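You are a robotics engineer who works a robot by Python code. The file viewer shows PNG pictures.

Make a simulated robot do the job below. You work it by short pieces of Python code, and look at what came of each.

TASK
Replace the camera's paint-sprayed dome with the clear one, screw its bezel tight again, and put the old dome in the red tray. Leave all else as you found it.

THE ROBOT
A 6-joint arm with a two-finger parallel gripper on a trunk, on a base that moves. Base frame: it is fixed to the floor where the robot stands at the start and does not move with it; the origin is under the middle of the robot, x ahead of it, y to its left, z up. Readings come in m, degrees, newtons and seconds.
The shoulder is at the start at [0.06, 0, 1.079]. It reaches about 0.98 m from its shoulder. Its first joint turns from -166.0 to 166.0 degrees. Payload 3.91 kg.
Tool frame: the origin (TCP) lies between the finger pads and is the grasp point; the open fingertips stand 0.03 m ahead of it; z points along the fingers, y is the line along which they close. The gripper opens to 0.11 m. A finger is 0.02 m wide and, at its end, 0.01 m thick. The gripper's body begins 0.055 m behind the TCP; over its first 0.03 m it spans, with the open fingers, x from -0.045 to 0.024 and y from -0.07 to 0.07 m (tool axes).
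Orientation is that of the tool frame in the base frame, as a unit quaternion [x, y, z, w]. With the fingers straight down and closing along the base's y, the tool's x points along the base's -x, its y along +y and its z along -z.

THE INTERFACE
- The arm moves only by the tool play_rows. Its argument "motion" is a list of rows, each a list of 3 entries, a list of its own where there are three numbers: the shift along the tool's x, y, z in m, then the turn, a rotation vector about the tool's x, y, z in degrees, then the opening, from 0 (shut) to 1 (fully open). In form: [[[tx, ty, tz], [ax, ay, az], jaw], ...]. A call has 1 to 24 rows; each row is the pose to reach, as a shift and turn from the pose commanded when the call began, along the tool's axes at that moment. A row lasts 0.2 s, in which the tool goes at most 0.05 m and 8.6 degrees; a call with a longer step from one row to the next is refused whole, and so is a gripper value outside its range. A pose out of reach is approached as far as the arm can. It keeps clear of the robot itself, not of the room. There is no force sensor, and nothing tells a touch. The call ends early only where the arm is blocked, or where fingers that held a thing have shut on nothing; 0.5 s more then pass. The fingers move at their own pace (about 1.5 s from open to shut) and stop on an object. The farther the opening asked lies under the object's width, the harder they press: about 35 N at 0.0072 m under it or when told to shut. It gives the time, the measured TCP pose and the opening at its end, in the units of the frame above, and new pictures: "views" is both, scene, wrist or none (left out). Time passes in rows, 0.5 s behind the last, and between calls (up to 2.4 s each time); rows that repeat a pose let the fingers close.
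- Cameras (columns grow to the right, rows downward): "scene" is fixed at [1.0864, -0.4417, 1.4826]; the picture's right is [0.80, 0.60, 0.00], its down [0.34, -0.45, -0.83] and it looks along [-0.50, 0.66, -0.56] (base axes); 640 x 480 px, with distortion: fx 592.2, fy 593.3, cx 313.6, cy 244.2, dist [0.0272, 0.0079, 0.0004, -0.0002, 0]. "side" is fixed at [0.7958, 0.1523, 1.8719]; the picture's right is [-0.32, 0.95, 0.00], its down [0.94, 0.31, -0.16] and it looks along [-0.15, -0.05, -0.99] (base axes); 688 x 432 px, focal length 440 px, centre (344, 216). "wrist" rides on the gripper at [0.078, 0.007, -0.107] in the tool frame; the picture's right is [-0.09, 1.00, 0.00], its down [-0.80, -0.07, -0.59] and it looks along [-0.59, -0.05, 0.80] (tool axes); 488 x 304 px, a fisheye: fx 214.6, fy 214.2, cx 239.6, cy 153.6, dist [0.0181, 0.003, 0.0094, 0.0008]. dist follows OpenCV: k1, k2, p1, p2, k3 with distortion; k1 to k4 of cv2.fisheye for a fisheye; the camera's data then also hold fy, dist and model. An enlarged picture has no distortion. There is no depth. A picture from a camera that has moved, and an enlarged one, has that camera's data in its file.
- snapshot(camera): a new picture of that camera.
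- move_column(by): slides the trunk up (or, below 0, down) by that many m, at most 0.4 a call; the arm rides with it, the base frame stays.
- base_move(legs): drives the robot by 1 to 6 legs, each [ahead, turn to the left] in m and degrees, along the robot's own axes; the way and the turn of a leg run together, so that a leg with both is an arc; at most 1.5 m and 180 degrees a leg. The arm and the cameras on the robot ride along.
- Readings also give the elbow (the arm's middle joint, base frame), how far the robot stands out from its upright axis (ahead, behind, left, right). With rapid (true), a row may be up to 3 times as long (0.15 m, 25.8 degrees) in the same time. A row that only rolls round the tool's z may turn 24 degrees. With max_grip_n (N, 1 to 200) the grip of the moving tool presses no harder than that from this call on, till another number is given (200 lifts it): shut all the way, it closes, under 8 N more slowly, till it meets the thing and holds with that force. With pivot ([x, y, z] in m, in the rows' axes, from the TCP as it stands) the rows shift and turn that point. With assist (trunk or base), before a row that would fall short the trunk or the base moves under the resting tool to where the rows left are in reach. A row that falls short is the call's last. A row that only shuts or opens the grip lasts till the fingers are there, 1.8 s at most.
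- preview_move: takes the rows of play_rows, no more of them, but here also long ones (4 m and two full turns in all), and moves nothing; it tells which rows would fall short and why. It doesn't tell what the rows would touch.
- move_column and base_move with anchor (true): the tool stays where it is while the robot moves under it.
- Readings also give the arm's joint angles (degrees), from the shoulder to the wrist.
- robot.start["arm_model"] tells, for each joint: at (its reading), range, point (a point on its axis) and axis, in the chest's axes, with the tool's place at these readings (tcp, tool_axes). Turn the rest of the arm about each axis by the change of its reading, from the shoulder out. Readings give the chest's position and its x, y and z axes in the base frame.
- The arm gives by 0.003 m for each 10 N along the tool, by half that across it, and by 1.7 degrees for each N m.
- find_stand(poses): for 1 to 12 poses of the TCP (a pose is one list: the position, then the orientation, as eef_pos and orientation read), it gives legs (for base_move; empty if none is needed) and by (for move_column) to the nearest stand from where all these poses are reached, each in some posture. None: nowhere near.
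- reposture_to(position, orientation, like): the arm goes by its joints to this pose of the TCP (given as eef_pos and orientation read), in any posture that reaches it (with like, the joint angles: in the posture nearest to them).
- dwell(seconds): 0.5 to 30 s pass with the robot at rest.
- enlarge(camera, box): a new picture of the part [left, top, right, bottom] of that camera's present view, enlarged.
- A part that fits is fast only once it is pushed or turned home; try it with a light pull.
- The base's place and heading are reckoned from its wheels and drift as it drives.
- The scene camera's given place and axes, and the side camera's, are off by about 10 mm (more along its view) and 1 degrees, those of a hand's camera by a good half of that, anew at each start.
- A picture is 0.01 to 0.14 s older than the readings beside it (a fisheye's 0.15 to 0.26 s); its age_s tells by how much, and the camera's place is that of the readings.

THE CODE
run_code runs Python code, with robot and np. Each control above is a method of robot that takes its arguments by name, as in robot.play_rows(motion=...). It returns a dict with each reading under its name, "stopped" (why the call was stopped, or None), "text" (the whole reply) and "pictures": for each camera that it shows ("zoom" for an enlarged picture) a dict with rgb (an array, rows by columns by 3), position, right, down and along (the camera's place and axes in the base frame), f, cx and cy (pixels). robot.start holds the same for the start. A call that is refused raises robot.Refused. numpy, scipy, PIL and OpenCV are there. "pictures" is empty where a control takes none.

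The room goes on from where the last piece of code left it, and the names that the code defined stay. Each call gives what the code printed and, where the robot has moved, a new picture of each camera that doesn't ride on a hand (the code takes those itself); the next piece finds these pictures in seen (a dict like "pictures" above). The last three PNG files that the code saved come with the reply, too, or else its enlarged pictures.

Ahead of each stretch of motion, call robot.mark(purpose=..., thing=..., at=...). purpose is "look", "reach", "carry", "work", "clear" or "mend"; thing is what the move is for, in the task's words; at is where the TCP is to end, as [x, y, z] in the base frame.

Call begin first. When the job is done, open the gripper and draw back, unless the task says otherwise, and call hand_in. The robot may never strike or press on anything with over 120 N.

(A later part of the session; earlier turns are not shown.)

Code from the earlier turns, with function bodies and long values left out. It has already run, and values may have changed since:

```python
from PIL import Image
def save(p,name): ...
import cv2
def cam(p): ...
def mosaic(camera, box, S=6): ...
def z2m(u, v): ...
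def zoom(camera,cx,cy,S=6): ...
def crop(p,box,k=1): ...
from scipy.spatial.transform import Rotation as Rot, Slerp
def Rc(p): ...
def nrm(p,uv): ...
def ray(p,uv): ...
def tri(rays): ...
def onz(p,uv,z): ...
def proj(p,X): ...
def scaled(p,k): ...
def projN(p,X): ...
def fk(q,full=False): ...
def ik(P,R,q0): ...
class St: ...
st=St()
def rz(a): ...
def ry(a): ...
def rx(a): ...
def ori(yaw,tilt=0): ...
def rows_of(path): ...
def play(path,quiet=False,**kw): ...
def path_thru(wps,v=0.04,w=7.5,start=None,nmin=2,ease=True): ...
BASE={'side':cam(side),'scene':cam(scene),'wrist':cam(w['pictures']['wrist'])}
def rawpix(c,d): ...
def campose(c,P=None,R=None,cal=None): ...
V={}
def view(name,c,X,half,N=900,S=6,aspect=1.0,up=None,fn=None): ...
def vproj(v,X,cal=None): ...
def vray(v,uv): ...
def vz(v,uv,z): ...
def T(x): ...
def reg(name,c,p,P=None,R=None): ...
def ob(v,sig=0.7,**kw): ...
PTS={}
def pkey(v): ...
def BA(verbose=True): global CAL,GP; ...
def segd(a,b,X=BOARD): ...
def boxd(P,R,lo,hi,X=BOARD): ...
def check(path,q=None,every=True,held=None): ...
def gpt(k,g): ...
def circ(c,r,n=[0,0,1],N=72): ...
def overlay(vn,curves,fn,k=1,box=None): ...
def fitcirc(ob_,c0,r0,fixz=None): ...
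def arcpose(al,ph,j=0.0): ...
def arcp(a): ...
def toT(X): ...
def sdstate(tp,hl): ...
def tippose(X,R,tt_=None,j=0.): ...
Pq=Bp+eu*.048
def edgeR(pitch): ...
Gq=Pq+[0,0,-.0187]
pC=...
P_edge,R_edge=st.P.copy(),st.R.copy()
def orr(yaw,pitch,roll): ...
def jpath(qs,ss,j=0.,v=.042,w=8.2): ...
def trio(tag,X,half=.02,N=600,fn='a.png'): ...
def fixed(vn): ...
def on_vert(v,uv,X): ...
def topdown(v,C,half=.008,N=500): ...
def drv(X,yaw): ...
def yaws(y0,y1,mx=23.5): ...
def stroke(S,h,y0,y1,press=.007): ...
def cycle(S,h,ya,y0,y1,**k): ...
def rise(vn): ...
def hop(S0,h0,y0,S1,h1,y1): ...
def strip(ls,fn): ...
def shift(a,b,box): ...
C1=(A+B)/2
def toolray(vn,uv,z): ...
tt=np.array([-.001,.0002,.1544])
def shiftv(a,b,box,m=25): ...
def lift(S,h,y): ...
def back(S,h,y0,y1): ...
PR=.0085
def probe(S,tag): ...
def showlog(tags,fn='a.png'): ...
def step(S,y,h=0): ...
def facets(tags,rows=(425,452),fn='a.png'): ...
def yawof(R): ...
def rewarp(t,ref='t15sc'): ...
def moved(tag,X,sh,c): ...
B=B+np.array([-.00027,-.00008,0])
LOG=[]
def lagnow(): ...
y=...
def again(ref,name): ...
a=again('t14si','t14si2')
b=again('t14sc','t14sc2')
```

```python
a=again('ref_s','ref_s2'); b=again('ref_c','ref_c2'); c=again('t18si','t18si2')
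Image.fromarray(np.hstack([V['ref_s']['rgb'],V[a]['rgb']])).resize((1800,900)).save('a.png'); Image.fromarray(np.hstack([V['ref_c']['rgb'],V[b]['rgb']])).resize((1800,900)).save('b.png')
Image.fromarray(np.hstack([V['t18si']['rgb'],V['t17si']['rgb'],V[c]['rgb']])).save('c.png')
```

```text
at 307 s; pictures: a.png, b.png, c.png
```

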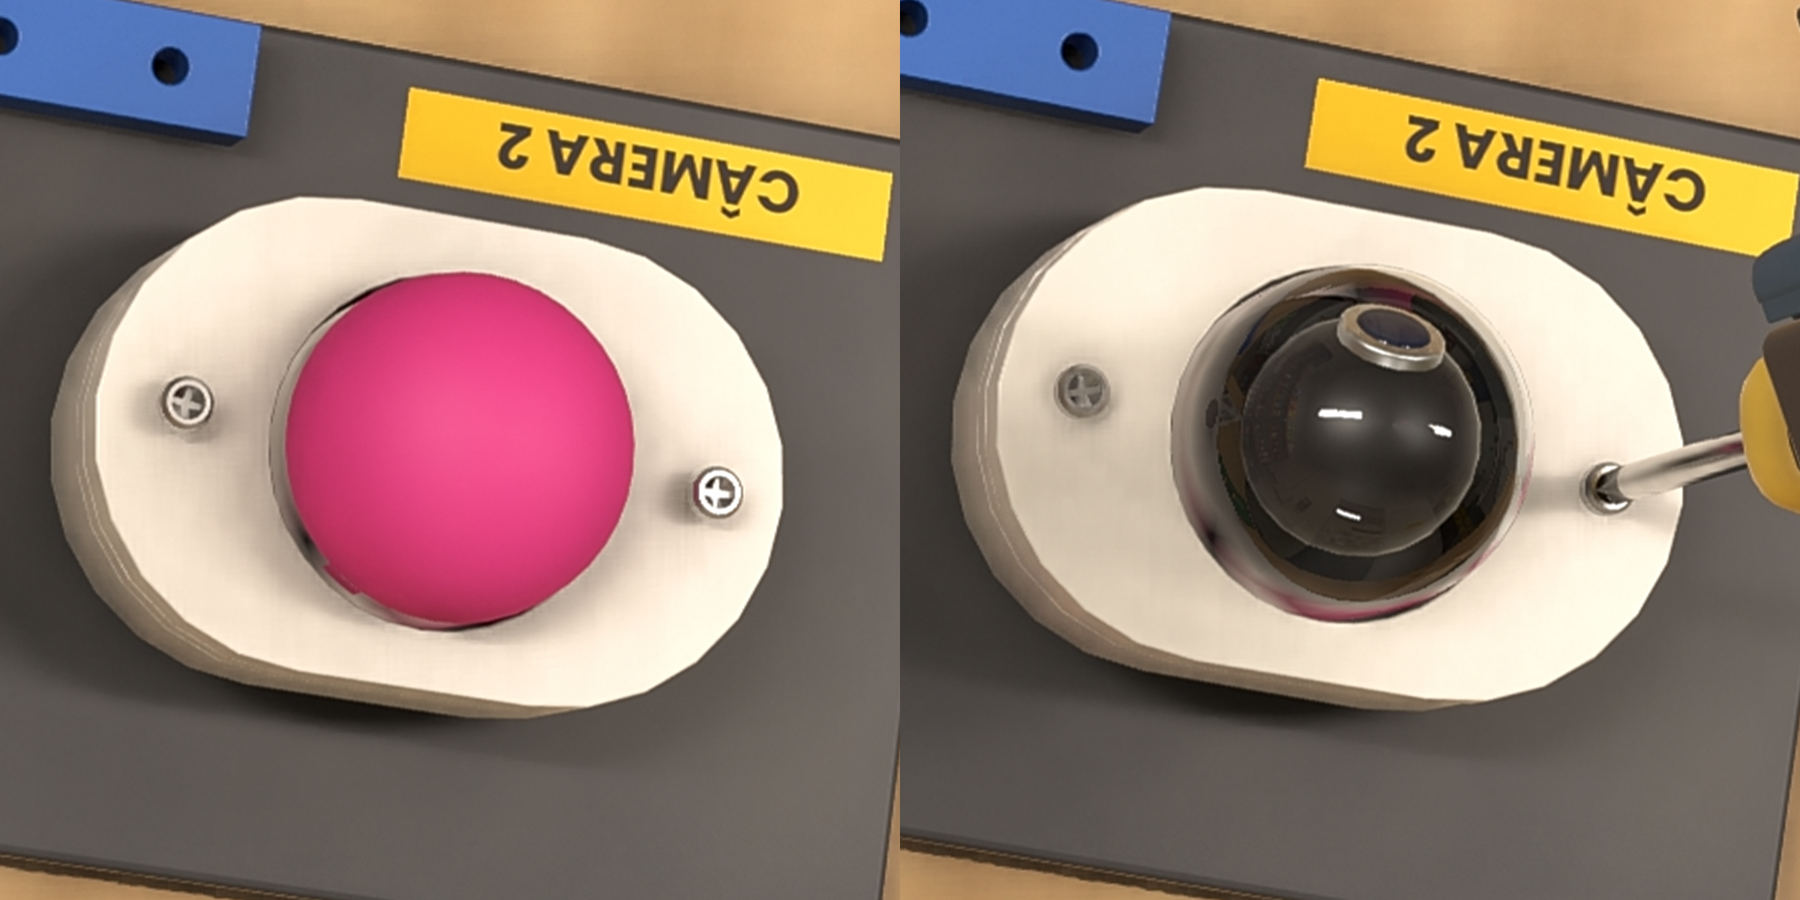

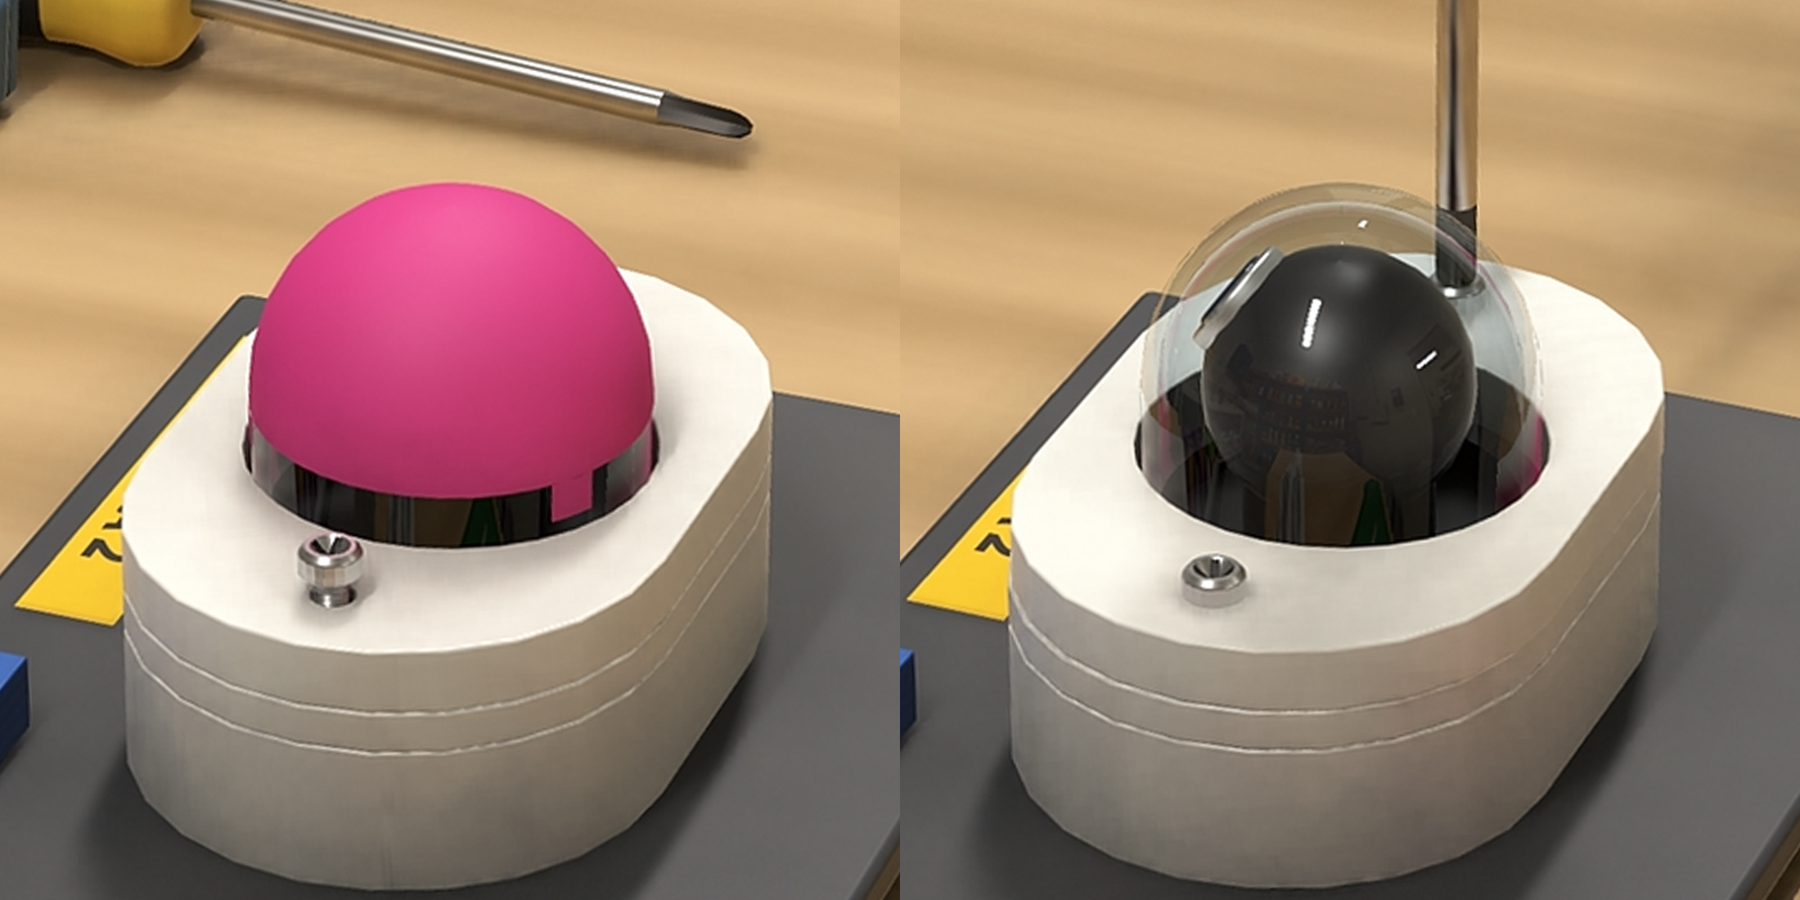

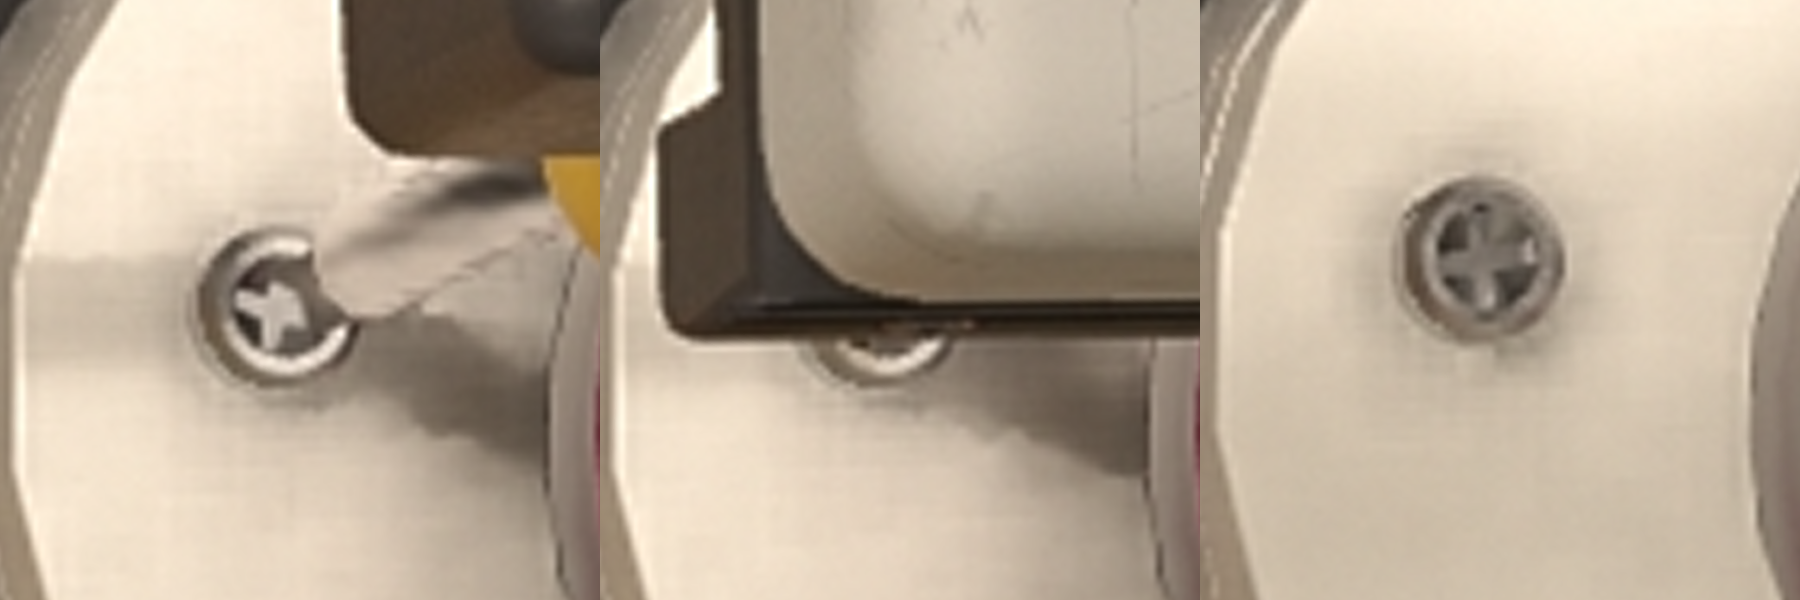

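```python
from scipy.optimize import least_squares
from scipy.ndimage import map_coordinates
def projN(v,X):
    o,Q=campose(v['c']); d=(np.array(X)-o)@Q@v['Rv']; return np.c_[v['f']*d[:,0]/d[:,2]+v['cx'],v['f']*d[:,1]/d[:,2]+v['cy']]
def edges(ref,now,segs,sc,W=22):
    """normal shifts of straight edge pieces; segs: (x0,y0,x1,y1,z) in 900-scale"""
    ga=V[ref]['rgb'].astype(float).mean(2); gb=V[now]['rgb'].astype(float).mean(2); out=[]
    for x0,y0,x1,y1,z in segs:
        p0=np.array([x0,y0])*sc; p1=np.array([x1,y1])*sc; t=(p1-p0)/np.linalg.norm(p1-p0); n=np.array([-t[1],t[0]])
        u=np.linspace(.2,.8,40); s=np.arange(-W,W+.01,.25); pts=p0+(p1-p0)*u[:,None,None]+s[None,:,None]*n
        e=[]
        for g in (ga,gb):
            pr=map_coordinates(g,[pts[...,1]-.5,pts[...,0]-.5],order=1).mean(0); d=np.abs(cv2.GaussianBlur(np.gradient(pr)[None],(0,0),5)[0]); i=d.argmax(); w=np.clip(d-.6*d[i],0,None)*(np.abs(s-s[i])<4); e.append((w@s)/w.sum())
        m=(p0+p1)/2+e[0]*n; out.append((ref,vz(V[ref],m,z),n,e[1]-e[0]))
    return out
def mv(p,X): return (X-C1)@rz(p[2]).T+C1+np.array([p[0],p[1],p[3] if len(p)>3 else 0])*1e-3
def res(p,E): return np.array([(projN(V[r],[mv(p,X)])[0]-projN(V[r],[X])[0])@n-d for r,X,n,d in E])
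zb=.9513; zp=.911
Bs=edges('ref_s','_ref_s2',[(185,243,237,212,zb),(237,212,298,197,zb),(298,197,362,199,zb),(362,199,587,238,zb),(587,238,647,257,zb),(647,257,700,290,zb),(700,290,740,335,zb),(740,335,768,388,zb),(779,505,762,560,zb),(735,615,696,660,zb),(696,660,645,692,zb)],1200/900)
Bc=edges('ref_c','_ref_c2',[(150,450,235,350,zb),(630,270,700,295,zb),(705,298,745,328,zb),(290,643,370,654,zb),(370,654,455,650,zb),(455,650,540,635,zb),(410,546,470,547,zb),(500,545,560,535,zb)],1100/900,W=14)
Ps=edges('ref_s','_ref_s2',[(410,87,640,128,zp),(640,128,890,173,zp),(410,87,399,177,zp),(700,229,880,260,zp),(262,25,247,135,.923),(300,33,600,85,zp),(600,85,880,135,zp),(20,856,300,888,zp)],1200/900)
Pc=edges('ref_c','_ref_c2',[(15,606,110,624,zp),(20,598,130,470,zp),(10,565,220,320,zp),(790,393,890,413,zp),(245,866,340,886,zp),(345,887,440,889,zp),(450,888,545,868,zp),(550,866,620,833,zp),(670,780,750,670,zp)],1100/900,W=14)
for nm,E in (('bezel',Bs+Bc),('plate',Ps+Pc)):
    s=least_squares(res,[0,0,0,0],args=(E,),loss='soft_l1',f_scale=.4); print(nm,s.x.round(3),res(s.x,E).round(1))
s=least_squares(res,[0,0,0],args=(Ps+Pc,),loss='soft_l1',f_scale=.4); pm=s.x; print(pm.round(3),res(pm,Ps+Pc).round(1))
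X0=np.array(PTS['screwA']); pred=projN(V['t15sc'],[mv(pm,X0)])[0]-projN(V['t15sc'],[X0])[0]
k=again('t15sc','t15sc2'); print('pred',pred,'obs',shiftv('t15sc',k,(275,390,365,425),60),shiftv('t15sc',k,(225,405,385,470),60),shiftv('t18sc',k,(215,320,390,430),60))
```

```text
bezel [-1.402 -0.145 -0.714 -0.195] [ 3.1  0.   0.  -0.   0.   0.   0.1  0.   0.2 -0.1 -0.1 -3.1  0.3  0.2 -0.1 -1.3 -0.5  0.2  1. ]
plate [-1.773 -0.33  -1.139 -0.097] [ 0.3  0.   0.1 -0.1  0.1  0.4 -0.2 -4.5  0.   0.3  0.1 -0.  -0.5  0.1 -0.3  1.  -0.5]
[-1.74  -0.425 -1.163] [ 0.3  0.2  0.4  0.1  0.5  0.4 -0.  -4.5 -0.3 -0.  -0.1 -0.3 -0.7 -0.1 -0.6  0.6 -0.8]
pred [-48.1729  -8.1688] obs (-48, -10.4, 0.85) (-48, -8.7, 0.89) (-50, 0.7, 0.71)
at 307 s; pictures: 994_zoom.png
```

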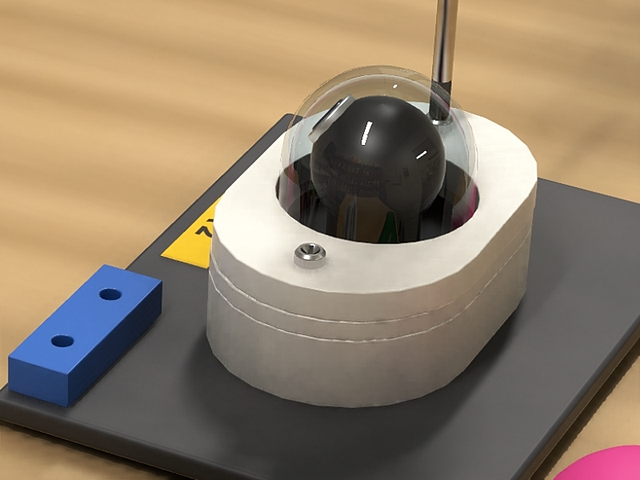

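```python
robot.mark(purpose='clear',thing='second bezel screw',at=list(drv(B+[0,0,.003],-53.3)[0]))
play([drv(B+[0,0,-.006],-53.3),drv(B+[0,0,-.003],-53.3),drv(B+[0,0,-.0005],-53.3),drv(B+[0,0,.003],-53.3)])
probe(B,'bup'); trio('t55',B+[0,0,.002],.012,fn='c.png')
print(P_edge,R_edge,Pq,Gq)
for P,R,j in pC[:6]+pC[-8:]: print(np.round(P,4),np.round(R[:,2],3),round(j,2))
```

```text
t 308.5 cmd [0.6231 0.4151 1.1122] err mm [ 3.1 -0.2  0.9] deg [ 0.26  0.26 -0.29] w 0.0327 q [-44.4, 35.1, 0.0, 87.4, 0.3, 57.5, 97.7] trunk 0.006
bup lag -0.17 -0.29 dz 0.4 w 0.0327 inhand (1, 1.0, 0.76) plate (0, -0.1, 1.0) head (1, 2.7, 0.96)
[0.431  0.5362 0.9143] [[ 0.0569  0.1386  0.9887]
 [ 0.0085 -0.9904  0.1383]
 [ 0.9983  0.0005 -0.0576]] [0.4228 0.5362 0.934 ] [0.4228 0.5362 0.9153]
[0.4219 0.536  0.9348] [ 0.052  0.008 -0.999] 0.48
[0.4203 0.5358 0.9362] [ 0.155  0.023 -0.988] 0.48
[0.4187 0.5355 0.9375] [ 0.281  0.042 -0.959] 0.48
[0.4176 0.5354 0.9382] [ 0.41   0.061 -0.91 ] 0.48
[0.4169 0.5353 0.9381] [ 0.531  0.079 -0.843] 0.48
[0.4168 0.5353 0.9371] [ 0.642  0.096 -0.76 ] 0.48
[0.4168 0.5353 0.9371] [ 0.642  0.096 -0.76 ] 0.48
[0.4172 0.5353 0.9353] [ 0.741  0.11  -0.663] 0.48
[0.4181 0.5354 0.9328] [ 0.825  0.123 -0.552] 0.48
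[0.4192 0.5356 0.9297] [ 0.893  0.133 -0.431] 0.48
[0.4206 0.5358 0.9265] [ 0.941  0.14  -0.309] 0.48
[0.4221 0.536  0.9235] [ 0.971  0.144 -0.191] 0.48
[0.4232 0.5362 0.9214] [ 0.984  0.146 -0.105] 0.48
[0.4238 0.5363 0.9203] [ 0.987  0.147 -0.058] 0.48
at 309 s; pictures: scene, side, c.png
```

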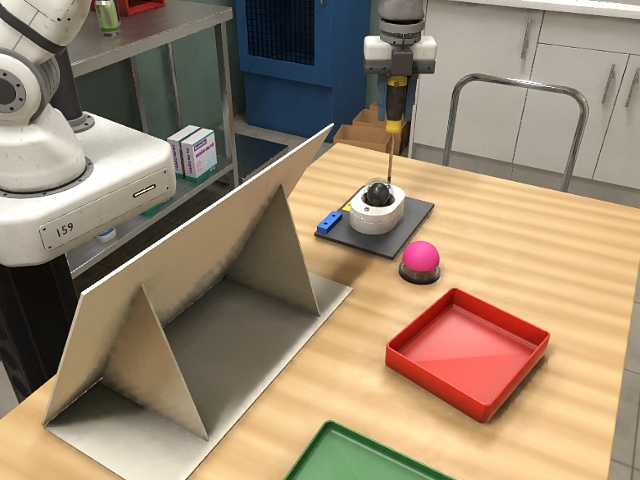

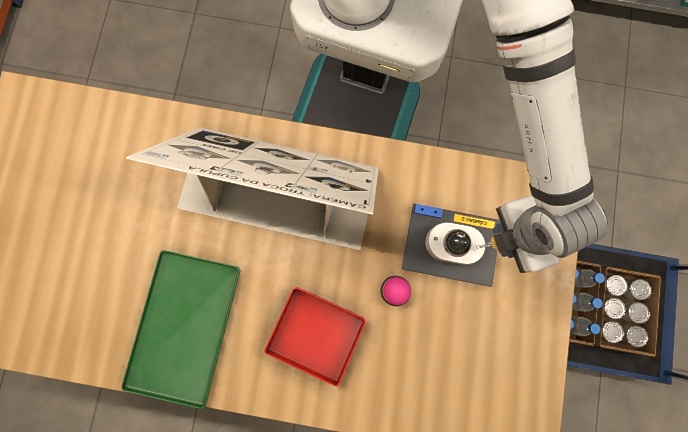

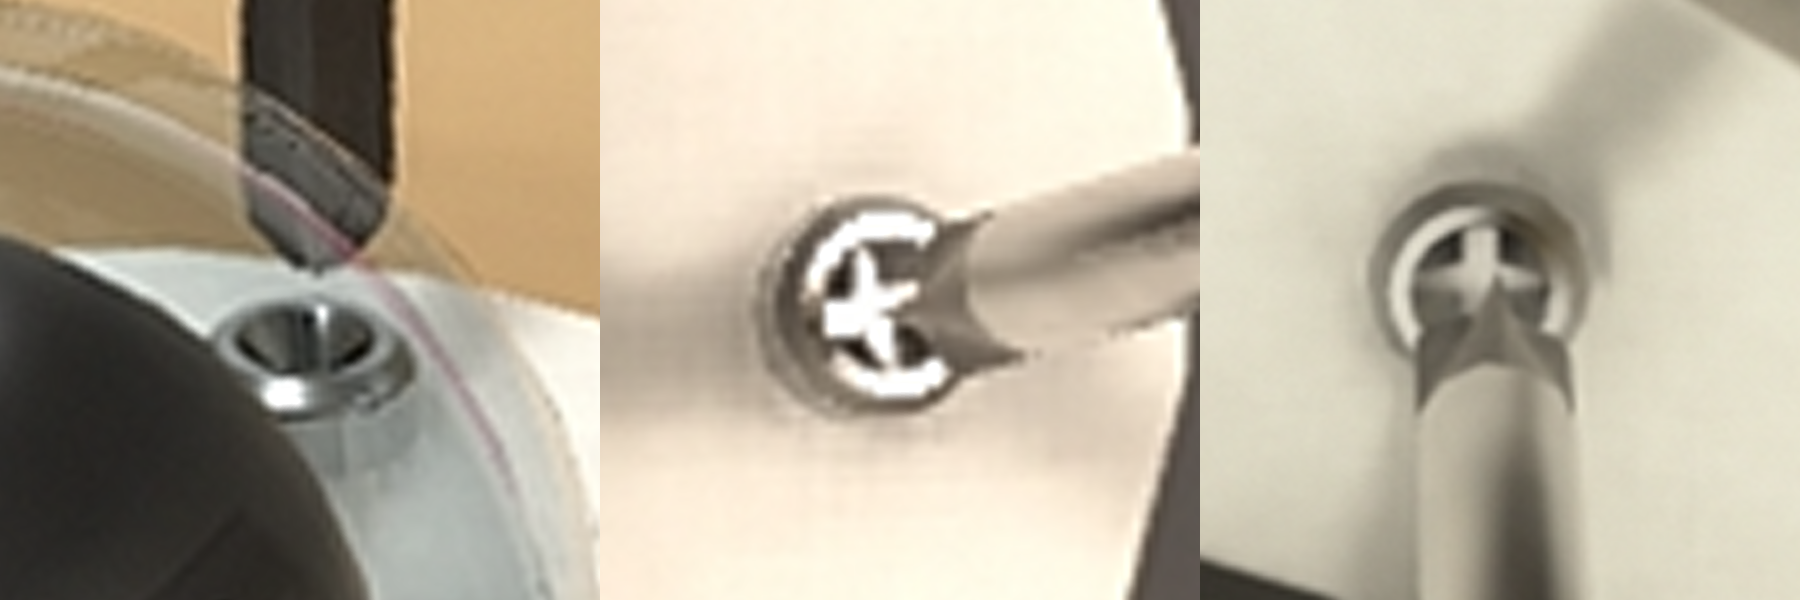

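```python
q0=st.q.copy()
qa,_=ik(*drv(B+[-.001,.003,.026],-40)[:2],q0)
qe,_=ik(P_edge,R_edge,np.array([-86.9,70.3,0,96.5,-99.8,84.2,-13.1]))
qd,_=ik(P_edge+[0,0,.04],R_edge@ry(-3),qe)
qc,_=ik(np.array([.47,.53,1.035]),ori(190,-66),qd)
qb,_=ik(np.array([.56,.48,1.125]),ori(194,-32),qc)
qb[6]=28; qc[6]=-6
print(np.round([q0,qa,qb,qc,qd,qe],1))
W=jpath([q0,qa,qb,qc,qd],[0,.08,.55,.85,1])
pL=path_thru(W+[(P_edge+[0,0,.0002],R_edge,0.)],v=.035,w=13)
for P,R,j in pL: print(np.round(P,3),'tip',np.round(P+R@tt,3),'cam',np.round(P+R@[.078,.007,-.107],3))
check(pL,every=False)
print(robot.preview_move(motion=rows_of(pL[:24]))['text'])
s0=robot.start['pictures']['side']['rgb']; s1=robot.snapshot(camera='side')['pictures']['side']['rgb']
Image.fromarray(np.hstack([s0[230:432,100:430],s1[230:432,100:430]])).resize((1980,606),Image.BICUBIC).save('a.png')
```

```text
[[ -44.4   35.1    0.    87.4    0.3   57.5   97.7]
 [ -44.7   33.8    0.    85.9    0.    60.3   84.7]
 [ -60.7   27.5    0.   104.1  -44.5   33.4   28. ]
 [ -80.2   45.     0.   109.2  -96.7   60.    -6. ]
 [ -86.7   63.5    0.   101.2  -99.2   81.   -15.2]
 [ -86.8   70.3    0.    96.9 -100.2   84.3  -12.7]]
[0.623 0.416 1.122] tip [0.623 0.416 0.967] cam [0.578 0.479 1.229]
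[0.622 0.418 1.137] tip [0.623 0.418 0.982] cam [0.565 0.472 1.244]
[0.62  0.422 1.142] tip [0.63  0.422 0.988] cam [0.547 0.462 1.246]
[0.618 0.426 1.142] tip [0.64  0.427 0.989] cam [0.531 0.452 1.238]
[0.615 0.432 1.14 ] tip [0.649 0.434 0.989] cam [0.516 0.441 1.228]
[0.61  0.439 1.137] tip [0.656 0.443 0.989] cam [0.504 0.431 1.216]
[0.602 0.447 1.134] tip [0.658 0.455 0.99 ] cam [0.494 0.421 1.206]
[0.592 0.456 1.131] tip [0.656 0.468 0.991] cam [0.486 0.412 1.197]
[0.581 0.466 1.128] tip [0.651 0.482 0.992] cam [0.481 0.405 1.191]
[0.568 0.475 1.126] tip [0.644 0.494 0.993] cam [0.477 0.401 1.188]
[0.556 0.482 1.124] tip [0.638 0.503 0.995] cam [0.476 0.399 1.188]
[0.547 0.487 1.118] tip [0.634 0.506 0.992] cam [0.476 0.399 1.187]
[0.538 0.491 1.11 ] tip [0.633 0.508 0.989] cam [0.476 0.402 1.186]
[0.531 0.495 1.101] tip [0.632 0.51  0.986] cam [0.474 0.409 1.184]
[0.523 0.501 1.092] tip [0.633 0.515 0.984] cam [0.471 0.419 1.182]
[0.514 0.508 1.082] tip [0.632 0.523 0.983] cam [0.464 0.432 1.178]
[0.503 0.516 1.071] tip [0.628 0.534 0.982] cam [0.452 0.448 1.173]
[0.49  0.525 1.058] tip [0.622 0.547 0.98 ] cam [0.435 0.466 1.163]
[0.472 0.53  1.038] tip [0.61  0.555 0.973] cam [0.411 0.481 1.145]
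[0.455 0.532 1.009] tip [0.599 0.555 0.958] cam [0.382 0.496 1.113]
[0.441 0.536 0.978] tip [0.59  0.558 0.946] cam [0.355 0.51  1.075]
[0.431 0.536 0.946] tip [0.583 0.557 0.93 ] cam [0.334 0.516 1.034]
[0.431 0.536 0.923] tip [0.584 0.557 0.911] cam [0.332 0.515 1.008]
[0.431 0.536 0.914] tip [0.584 0.557 0.905] cam [0.331 0.515 0.999]
n 24 min clear [0.291 0.252 0.407 0.163 1.   ] ik 0.0 qmin [ -87.   28.   86. -100.   34.  -15.] qmax [-44.  70. 109.   0.  84.  93.]
would fall short: row 16, 17, 18, 19 (row 16: joint 6 at its end (1 is at the shoulder); short by 0.006 m and 103.0 degrees; another posture of the arm reaches the last pose; with assist the robot looks for a place from which the rows are in reach)
at 309 s; pictures: scene, side, a.png
```

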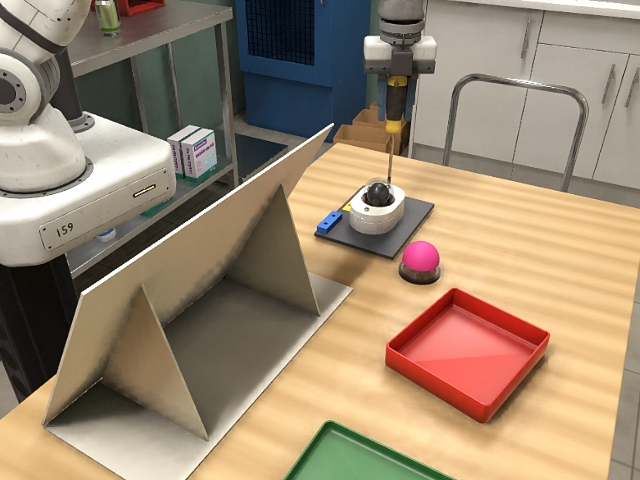

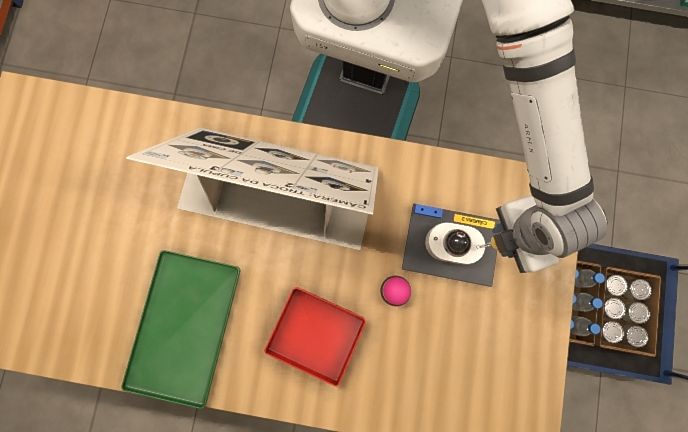

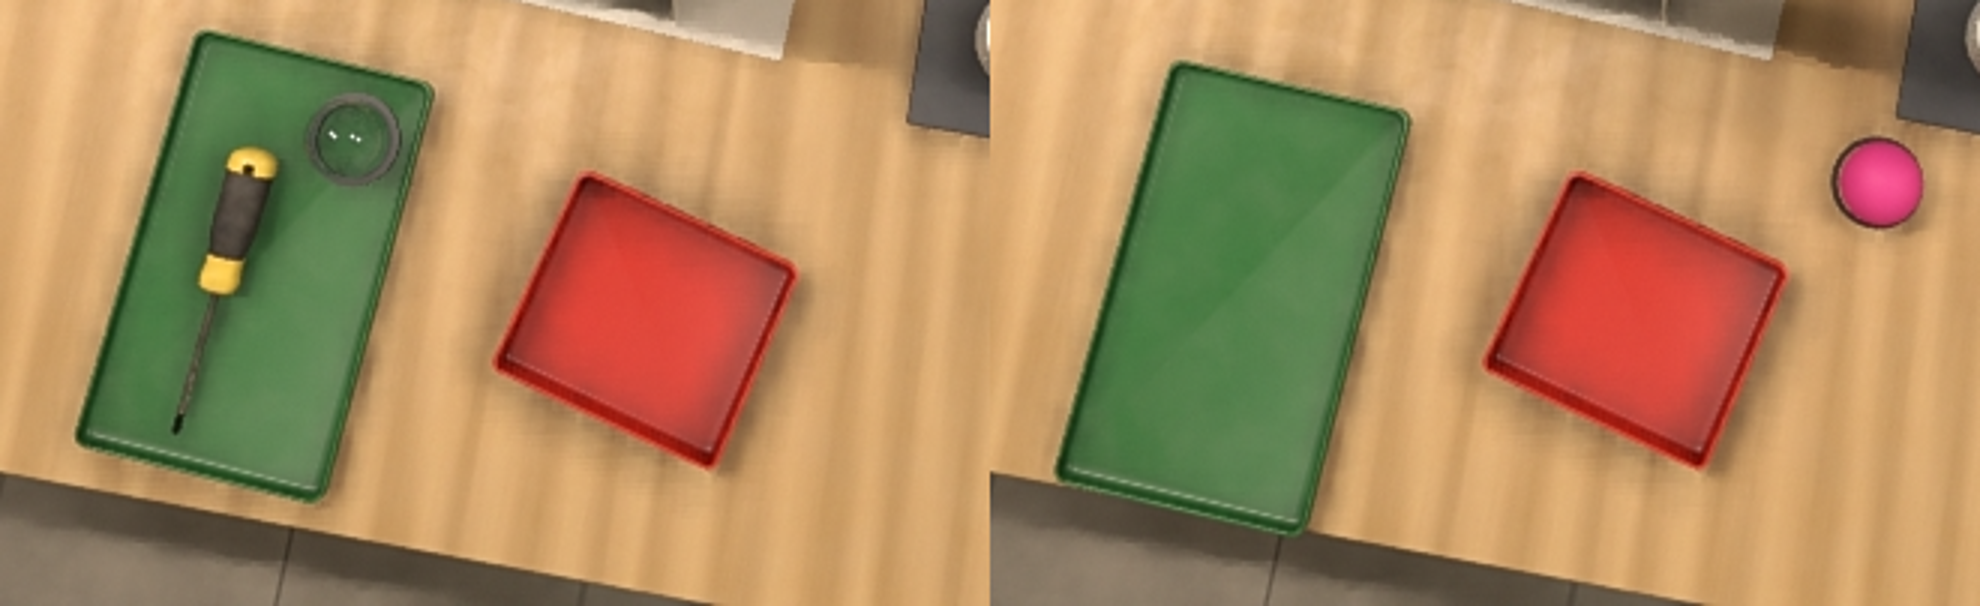

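```python
def rows_of(path):
    out=[]; prev=np.zeros(3)
    for P,R,j in path:
        v=np.degrees(Rot.from_matrix(st.R.T@R).as_rotvec()); n=np.linalg.norm(v)
        if n>1e-6:
            alt=v*(1-360/n)
            if np.linalg.norm(alt-prev)<np.linalg.norm(v-prev): v=alt
        prev=v; out.append([(st.R.T@(P-st.P)).tolist(),v.tolist(),float(np.clip(j,0,1))])
    return out
pL=path_thru(W+[(P_edge+[0,0,.003],R_edge,0.)],v=.035,w=13.8)+[(P_edge+[0,0,.0001],R_edge,0.)]
pv=robot.preview_move(motion=rows_of(pL))['text']; print(len(pL),pv)
if 'fall short' not in pv or 'no row' in pv.lower():
    robot.mark(purpose='carry',thing='screwdriver',at=list(P_edge))
    play(pL,rapid=True)
    view('g56c','scene',P_edge+[.05,0,0],.14,N=1100,aspect=.6,up=[0,0,1],fn='a.png')
```

```text
24 every row is in reach
t 313.5 cmd [0.431  0.5362 0.9144] err mm [3.  0.4 1.1] deg [ 0.18 -0.04 -0.1 ] w 0.0327 q [-86.7, 70.2, 0.0, 96.6, -100.2, 84.3, -12.9] trunk 0.006
at 314 s; pictures: scene, side, a.png
```

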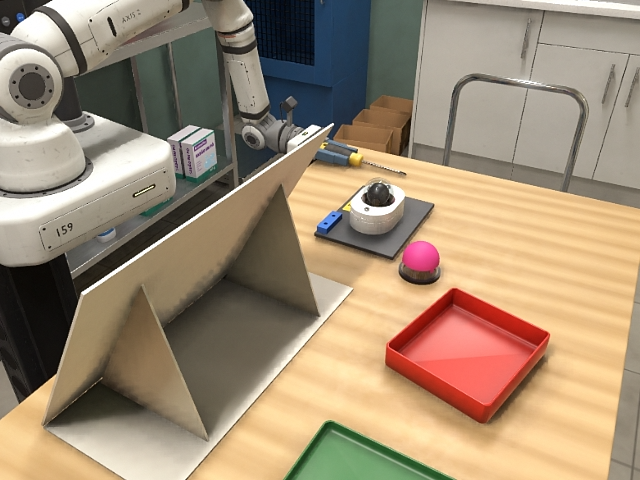

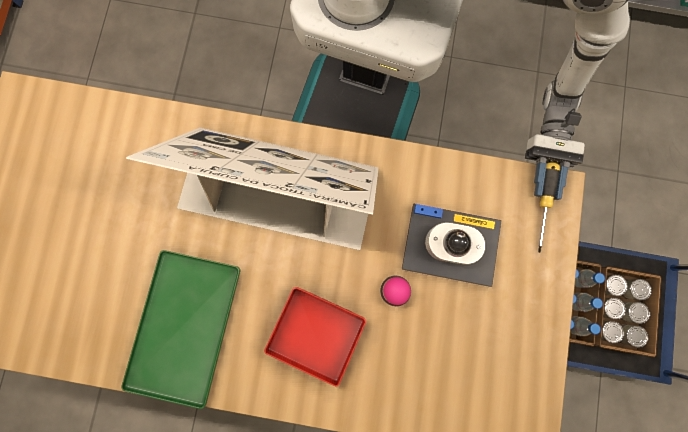

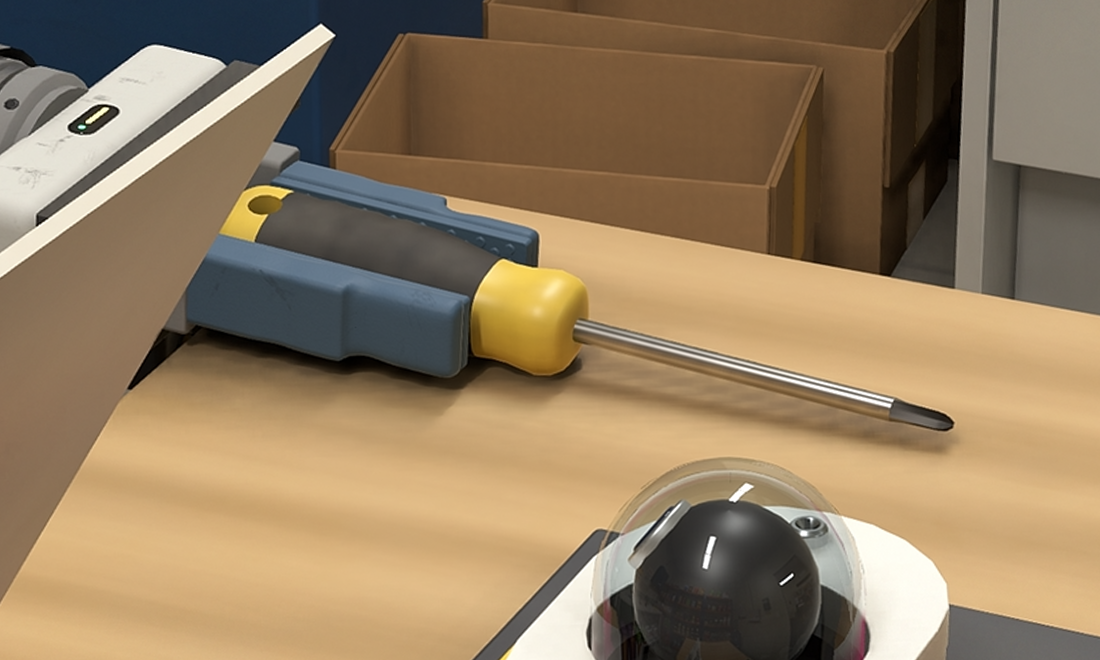

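```python
view('g57s','side',[.97,-.02,.91],.30,N=1400,aspect=.7,S=3,fn='a.png')
for tl in (0,8):
    print(tl); check([(np.array([.953,-.149,.938]),ori(4,tl),.48)],np.array([12.9,61.7,0,65.3,3,45.4,-18.7]))
check([(np.array([.98,-.035,.936]),ori(4),.2),(np.array([.957,-.035,.936]),ori(4),.2)],np.array([12.9,61.7,0,65.3,3,45.4,-18.7]))
```

```text
0
[ 0.953 -0.149  0.938] [ 11.  81.  25.   0.  75. -15.] fore,wrist,upper,hand,held,ik [0.046 0.25  0.101 0.152 1.    0.   ]
n 1 min clear [0.046 0.25  0.101 0.152 1.   ] ik 0.0 qmin [ 11.  81.  25.   0.  75. -15.] qmax [ 11.  81.  25.   0.  75. -15.]
8
[ 0.953 -0.149  0.938] [ 12.  72.  45.   3.  56. -17.] fore,wrist,upper,hand,held,ik [0.079 0.228 0.147 0.137 1.    0.   ]
n 1 min clear [0.079 0.228 0.147 0.137 1.   ] ik 0.0 qmin [ 12.  72.  45.   3.  56. -17.] qmax [ 12.  72.  45.   3.  56. -17.]
[ 0.98  -0.035  0.936] [ 3. 87. 11. -0. 80. -7.] fore,wrist,upper,hand,held,ik [0.016 0.286 0.067 0.202 1.    0.028]
[ 0.957 -0.035  0.936] [ 3. 77. 34.  0. 70. -7.] fore,wrist,upper,hand,held,ik [0.069 0.272 0.108 0.183 1.    0.   ]
n 2 min clear [0.016 0.272 0.067 0.183 1.   ] ik 0.0282 qmin [ 3. 77. 11. -0. 70. -7.] qmax [ 3. 87. 34.  0. 80. -7.]
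at 314 s; pictures: a.png
```

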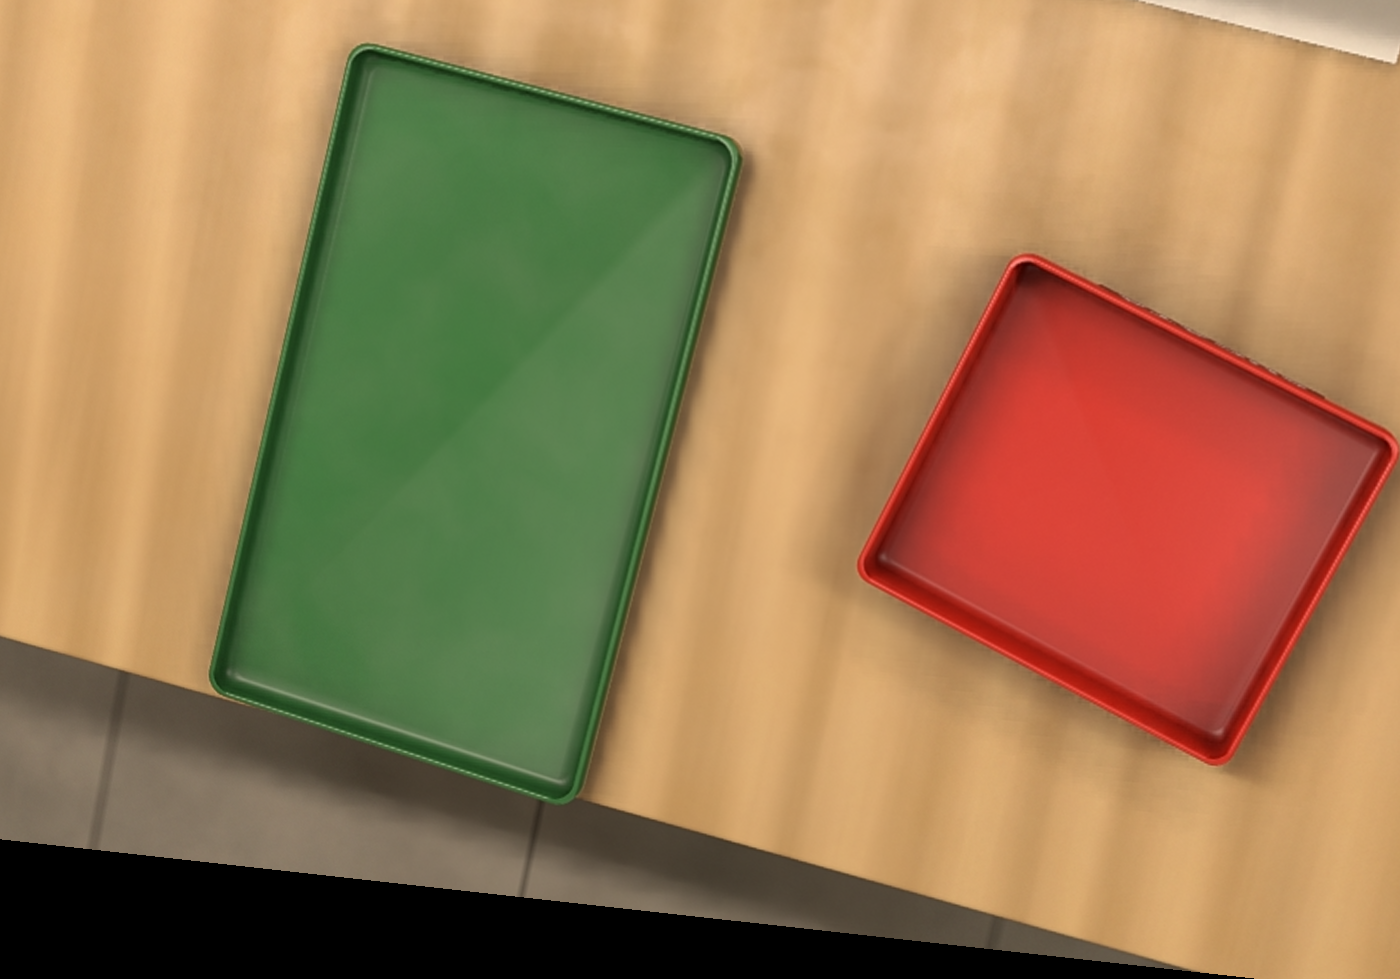

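```python
v=V['g57s']
G=np.array([vz(v,p,.919) for p in [(351,38),(746,139),(575,809),(204,692)]]); print(G.round(4),G.mean(0))
Rd=np.array([vz(v,p,.938) for p in [(1016,247),(1404,438),(1223,771),(852,575)]]); print(Rd.round(4),Rd.mean(0))
def rawz(uv,z):
    o,Q=campose('side'); b=BASE['side']; d=Q@np.array([(uv[0]-b['cx'])/b['f'],(uv[1]-b['cy'])/b['f'],1]); return o+d*(z-o[2])/d[2]
def rect(im):
    m=((im[...,1].astype(int)>im[...,0].astype(int)+8)&(im[...,1].astype(int)>im[...,2].astype(int)+12)); m[:230]=0; m[:,260:]=0; m[:,:100]=0
    yy,xx=np.nonzero(m); X=np.array([rawz((x+.5,y+.5),.915)[:2] for x,y in zip(xx,yy)]); return cv2.minAreaRect((X*1000).astype(np.float32)),X.mean(0)
print(rect(s0)); print(rect(s1))
qq=np.array([12.9,61.7,0,65.3,3,45.4,-18.7])
check([(np.array([.948,-.149,.939]),ori(4,15),.48),(np.array([.948,-.149,.98]),ori(4,15),.48),(np.array([.85,-.13,.939]),ori(4,0),.48),(np.array([.825,-.13,.939]),ori(4,0),.48),(np.array([.825,-.13,.939]),ori(4,8),.48),(np.array([.835,-.13,.939]),ori(4,-8),.48),(np.array([.92,-.035,.937]),ori(4),.2),(np.array([.897,-.035,.937]),ori(4),.2)],qq)
```

```text
[[ 0.8437 -0.2313  0.919 ]
 [ 0.8238 -0.0521  0.919 ]
 [ 1.1207 -0.0205  0.919 ]
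 [ 1.1416 -0.1993  0.919 ]] [ 0.9825 -0.1258  0.919 ]
[[0.8249 0.0708 0.938 ]
 [0.8401 0.2376 0.938 ]
 [0.9892 0.2244 0.938 ]
 [0.9735 0.0574 0.938 ]] [0.9069 0.1476 0.938 ]
(((960.3289794921875, -126.62447357177734), (297.6148986816406, 178.98001098632812), 5.36331844329834), array([ 0.9676, -0.1249]))
(((984.4349365234375, -126.20123291015625), (299.7236633300781, 178.95372009277344), 6.127482891082764), array([ 0.9879, -0.1256]))
[ 0.948 -0.149  0.939] [ 12.  66.  57.   6.  43. -20.] fore,wrist,upper,hand,held,ik [0.085 0.199 0.181 0.122 1.    0.   ]
[ 0.948 -0.149  0.98 ] [ 12.  63.  57.   6.  46. -20.] fore,wrist,upper,hand,held,ik [0.11  0.197 0.204 0.133 1.    0.   ]
[ 0.85  -0.13   0.939] [ 11.  58.  73.   0.  49. -15.] fore,wrist,upper,hand,held,ik [0.086 0.153 0.234 0.055 1.    0.   ]
[ 0.825 -0.13   0.939] [ 12.  55.  80.   0.  45. -16.] fore,wrist,upper,hand,held,ik [0.076 0.129 0.255 0.031 1.    0.   ]
[ 0.825 -0.13   0.939] [ 12.  52.  87.   4.  34. -20.] fore,wrist,upper,hand,held,ik [0.06  0.104 0.276 0.016 1.    0.   ]
[ 0.835 -0.13   0.939] [ 11.  60.  69.  -2.  59. -14.] fore,wrist,upper,hand,held,ik [0.088 0.151 0.22  0.056 1.    0.   ]
[ 0.92  -0.035  0.937] [ 3. 67. 53. -0. 59. -7.] fore,wrist,upper,hand,held,ik [0.097 0.235 0.164 0.154 1.    0.   ]
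[ 0.897 -0.035  0.937] [ 3. 63. 62.  0. 55. -7.] fore,wrist,upper,hand,held,ik [0.101 0.212 0.191 0.137 1.    0.   ]
n 8 min clear [0.06  0.104 0.164 0.016 1.   ] ik 0.0 qmin [  3.  52.  53.  -2.  34. -20.] qmax [12. 67. 87.  6. 59. -7.]
at 314 s; pictures: none, as the robot has not moved
```

```python
Gh=P_edge+R_edge@np.array([0,0,-.0066]); Gh[2]=.9153
Rg=ori(8,10); Pg=Gh-Rg[:,2]*.0193; print(Gh,Pg)
q1,_=ik(P_edge+[-.008,-.001,.012],R_edge@ry(-2),st.q)
q2,_=ik(P_edge+[-.014,-.002,.048],R_edge@ry(-16),q1)
q3,_=ik(Pg+[-.006,-.001,.04],ori(14,10),np.array([-67.4,49.1,0,93.9,-.1,37,59]))
q4,_=ik(Pg,Rg,q3); print(np.round([q1,q2,q3,q4],1))
W=jpath([st.q,q1,q2,q3,q4],[0,.06,.22,.86,1],j=.5)[3:-1]+[(Pg,Rg,.5)]
pS=path_thru(W,v=.03,w=12,start=(st.P,st.R,.5))
butt=P_edge+R_edge@[0,0,-.054]; hend=P_edge+R_edge@[0,0,.055]
def hand_pts(j):
    f=[[x,s*(.055*j+t),z] for x in(-.011,0,.011) for s in(-1,1) for t in(0,.012) for z in np.linspace(-.055,.03,8)]
    b=[[x,y,z] for x in np.linspace(-.045,.024,5) for y in np.linspace(-.07,.07,7) for z in(-.055,-.085)]
    c=[[x,y,z] for x in(.06,.1) for y in(-.02,.03) for z in(-.13,-.085)]
    return np.array(f),np.array(b),np.array(c)
def dseg(X,a,b):
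    t=np.clip((X-a)@(b-a)/((b-a)@(b-a)),0,1); return np.linalg.norm(X-a-t[:,None]*(b-a),axis=1)
for P,R,j in pS:
    Xs=[P+p@R.T for p in hand_pts(j)]
    print(P.round(3),R[:,2].round(2),R[:,0].round(2),'z',[round(X[:,2].min(),3) for X in Xs],'d',[round(dseg(X,butt+R_edge[:,2]*.016,hend).min()-.0165,3) for X in Xs])
check(pS,every=False); print(robot.preview_move(motion=rows_of(pS[:24]))['text'])
```

```text
[0.4245 0.5353 0.9153] [0.4212 0.5348 0.9343]
[[-87.6  67.6   0.   98.9 -98.8  82.5 -13.4]
 [-87.1  56.4   0.  105.  -93.9  68.3 -19.7]
 [-71.   42.9   0.   99.6 -15.5  33.1  69.7]
 [-70.7  47.7   0.   97.9 -17.5  31.   77.4]]
[0.425 0.536 0.923] [ 0.99  0.14 -0.08] [0.08 0.01 1.  ] z [np.float64(0.909), np.float64(0.882), np.float64(0.989)] d [np.float64(0.01), np.float64(0.008), np.float64(0.073)]
[0.421 0.533 0.945] [ 0.97  0.13 -0.19] [0.19 0.04 0.98] z [np.float64(0.928), np.float64(0.911), np.float64(1.02)] d [np.float64(0.013), np.float64(0.017), np.float64(0.098)]
[0.417 0.535 0.964] [ 0.92  0.12 -0.37] [0.37 0.02 0.93] z [np.float64(0.942), np.float64(0.94), np.float64(1.05)] d [np.float64(0.022), np.float64(0.035), np.float64(0.124)]
[0.418 0.528 0.965] [ 0.88  0.06 -0.46] [ 0.47 -0.13  0.87] z [np.float64(0.936), np.float64(0.941), np.float64(1.053)] d [np.float64(0.022), np.float64(0.04), np.float64(0.129)]
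[0.42  0.52  0.964] [ 0.84  0.01 -0.54] [ 0.51 -0.3   0.8 ] z [np.float64(0.929), np.float64(0.94), np.float64(1.05)] d [np.float64(0.018), np.float64(0.043), np.float64(0.131)]
[0.421 0.512 0.963] [ 0.8  -0.04 -0.6 ] [ 0.52 -0.46  0.72] z [np.float64(0.923), np.float64(0.939), np.float64(1.046)] d [np.float64(0.016), np.float64(0.045), np.float64(0.132)]
[0.42  0.506 0.961] [ 0.75 -0.08 -0.66] [ 0.48 -0.62  0.62] z [np.float64(0.917), np.float64(0.94), np.float64(1.042)] d [np.float64(0.016), np.float64(0.048), np.float64(0.133)]
[0.419 0.501 0.959] [ 0.69 -0.12 -0.71] [ 0.41 -0.75  0.52] z [np.float64(0.913), np.float64(0.942), np.float64(1.037)] d [np.float64(0.019), np.float64(0.049), np.float64(0.133)]
[0.417 0.497 0.957] [ 0.63 -0.14 -0.76] [ 0.3  -0.86  0.41] z [np.float64(0.91), np.float64(0.946), np.float64(1.032)] d [np.float64(0.022), np.float64(0.05), np.float64(0.133)]
[0.415 0.494 0.956] [ 0.57 -0.15 -0.81] [ 0.17 -0.94  0.3 ] z [np.float64(0.909), np.float64(0.952), np.float64(1.028)] d [np.float64(0.023), np.float64(0.053), np.float64(0.132)]
[0.413 0.494 0.956] [ 0.51 -0.16 -0.85] [ 0.02 -0.98  0.2 ] z [np.float64(0.909), np.float64(0.959), np.float64(1.025)] d [np.float64(0.018), np.float64(0.057), np.float64(0.13)]
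[0.411 0.494 0.956] [ 0.45 -0.16 -0.88] [-0.14 -0.98  0.1 ] z [np.float64(0.91), np.float64(0.967), np.float64(1.023)] d [np.float64(0.011), np.float64(0.061), np.float64(0.128)]
[0.409 0.496 0.957] [ 0.39 -0.14 -0.91] [-0.31 -0.95  0.02] z [np.float64(0.913), np.float64(0.977), np.float64(1.023)] d [np.float64(0.002), np.float64(0.065), np.float64(0.126)]
[0.407 0.5   0.958] [ 0.33 -0.12 -0.93] [-0.47 -0.88 -0.05] z [np.float64(0.916), np.float64(0.984), np.float64(1.022)] d [np.float64(-0.009), np.float64(0.07), np.float64(0.124)]
[0.407 0.505 0.96 ] [ 0.28 -0.1  -0.95] [-0.62 -0.78 -0.1 ] z [np.float64(0.92), np.float64(0.991), np.float64(1.023)] d [np.float64(-0.01), np.float64(0.075), np.float64(0.122)]
[0.407 0.511 0.963] [ 0.24 -0.07 -0.97] [-0.75 -0.64 -0.14] z [np.float64(0.925), np.float64(0.999), np.float64(1.026)] d [np.float64(-0.004), np.float64(0.08), np.float64(0.121)]
[0.409 0.518 0.967] [ 0.2  -0.03 -0.98] [-0.86 -0.48 -0.16] z [np.float64(0.931), np.float64(1.009), np.float64(1.031)] d [np.float64(0.001), np.float64(0.085), np.float64(0.122)]
[0.413 0.528 0.972] [ 0.17  0.02 -0.99] [-0.94 -0.31 -0.17] z [np.float64(0.939), np.float64(1.02), np.float64(1.038)] d [np.float64(0.014), np.float64(0.09), np.float64(0.125)]
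[0.419 0.538 0.96 ] [ 0.17  0.05 -0.98] [-0.97 -0.16 -0.17] z [np.float64(0.928), np.float64(1.009), np.float64(1.026)] d [np.float64(0.011), np.float64(0.078), np.float64(0.111)]
[0.42  0.536 0.941] [ 0.17  0.03 -0.98] [-0.98 -0.14 -0.17] z [np.float64(0.91), np.float64(0.991), np.float64(1.008)] d [np.float64(0.01), np.float64(0.059), np.float64(0.094)]
[0.421 0.535 0.934] [ 0.17  0.02 -0.98] [-0.98 -0.14 -0.17] z [np.float64(0.903), np.float64(0.984), np.float64(1.001)] d [np.float64(0.011), np.float64(0.052), np.float64(0.087)]
n 21 min clear [0.419 0.397 0.42  0.308 1.   ] ik 0.0 qmin [-88.  43.  98. -99.  31. -19.] qmax [-71.  69. 105. -16.  83.  77.]
every row is in reach
at 314 s; pictures: scene, side
```

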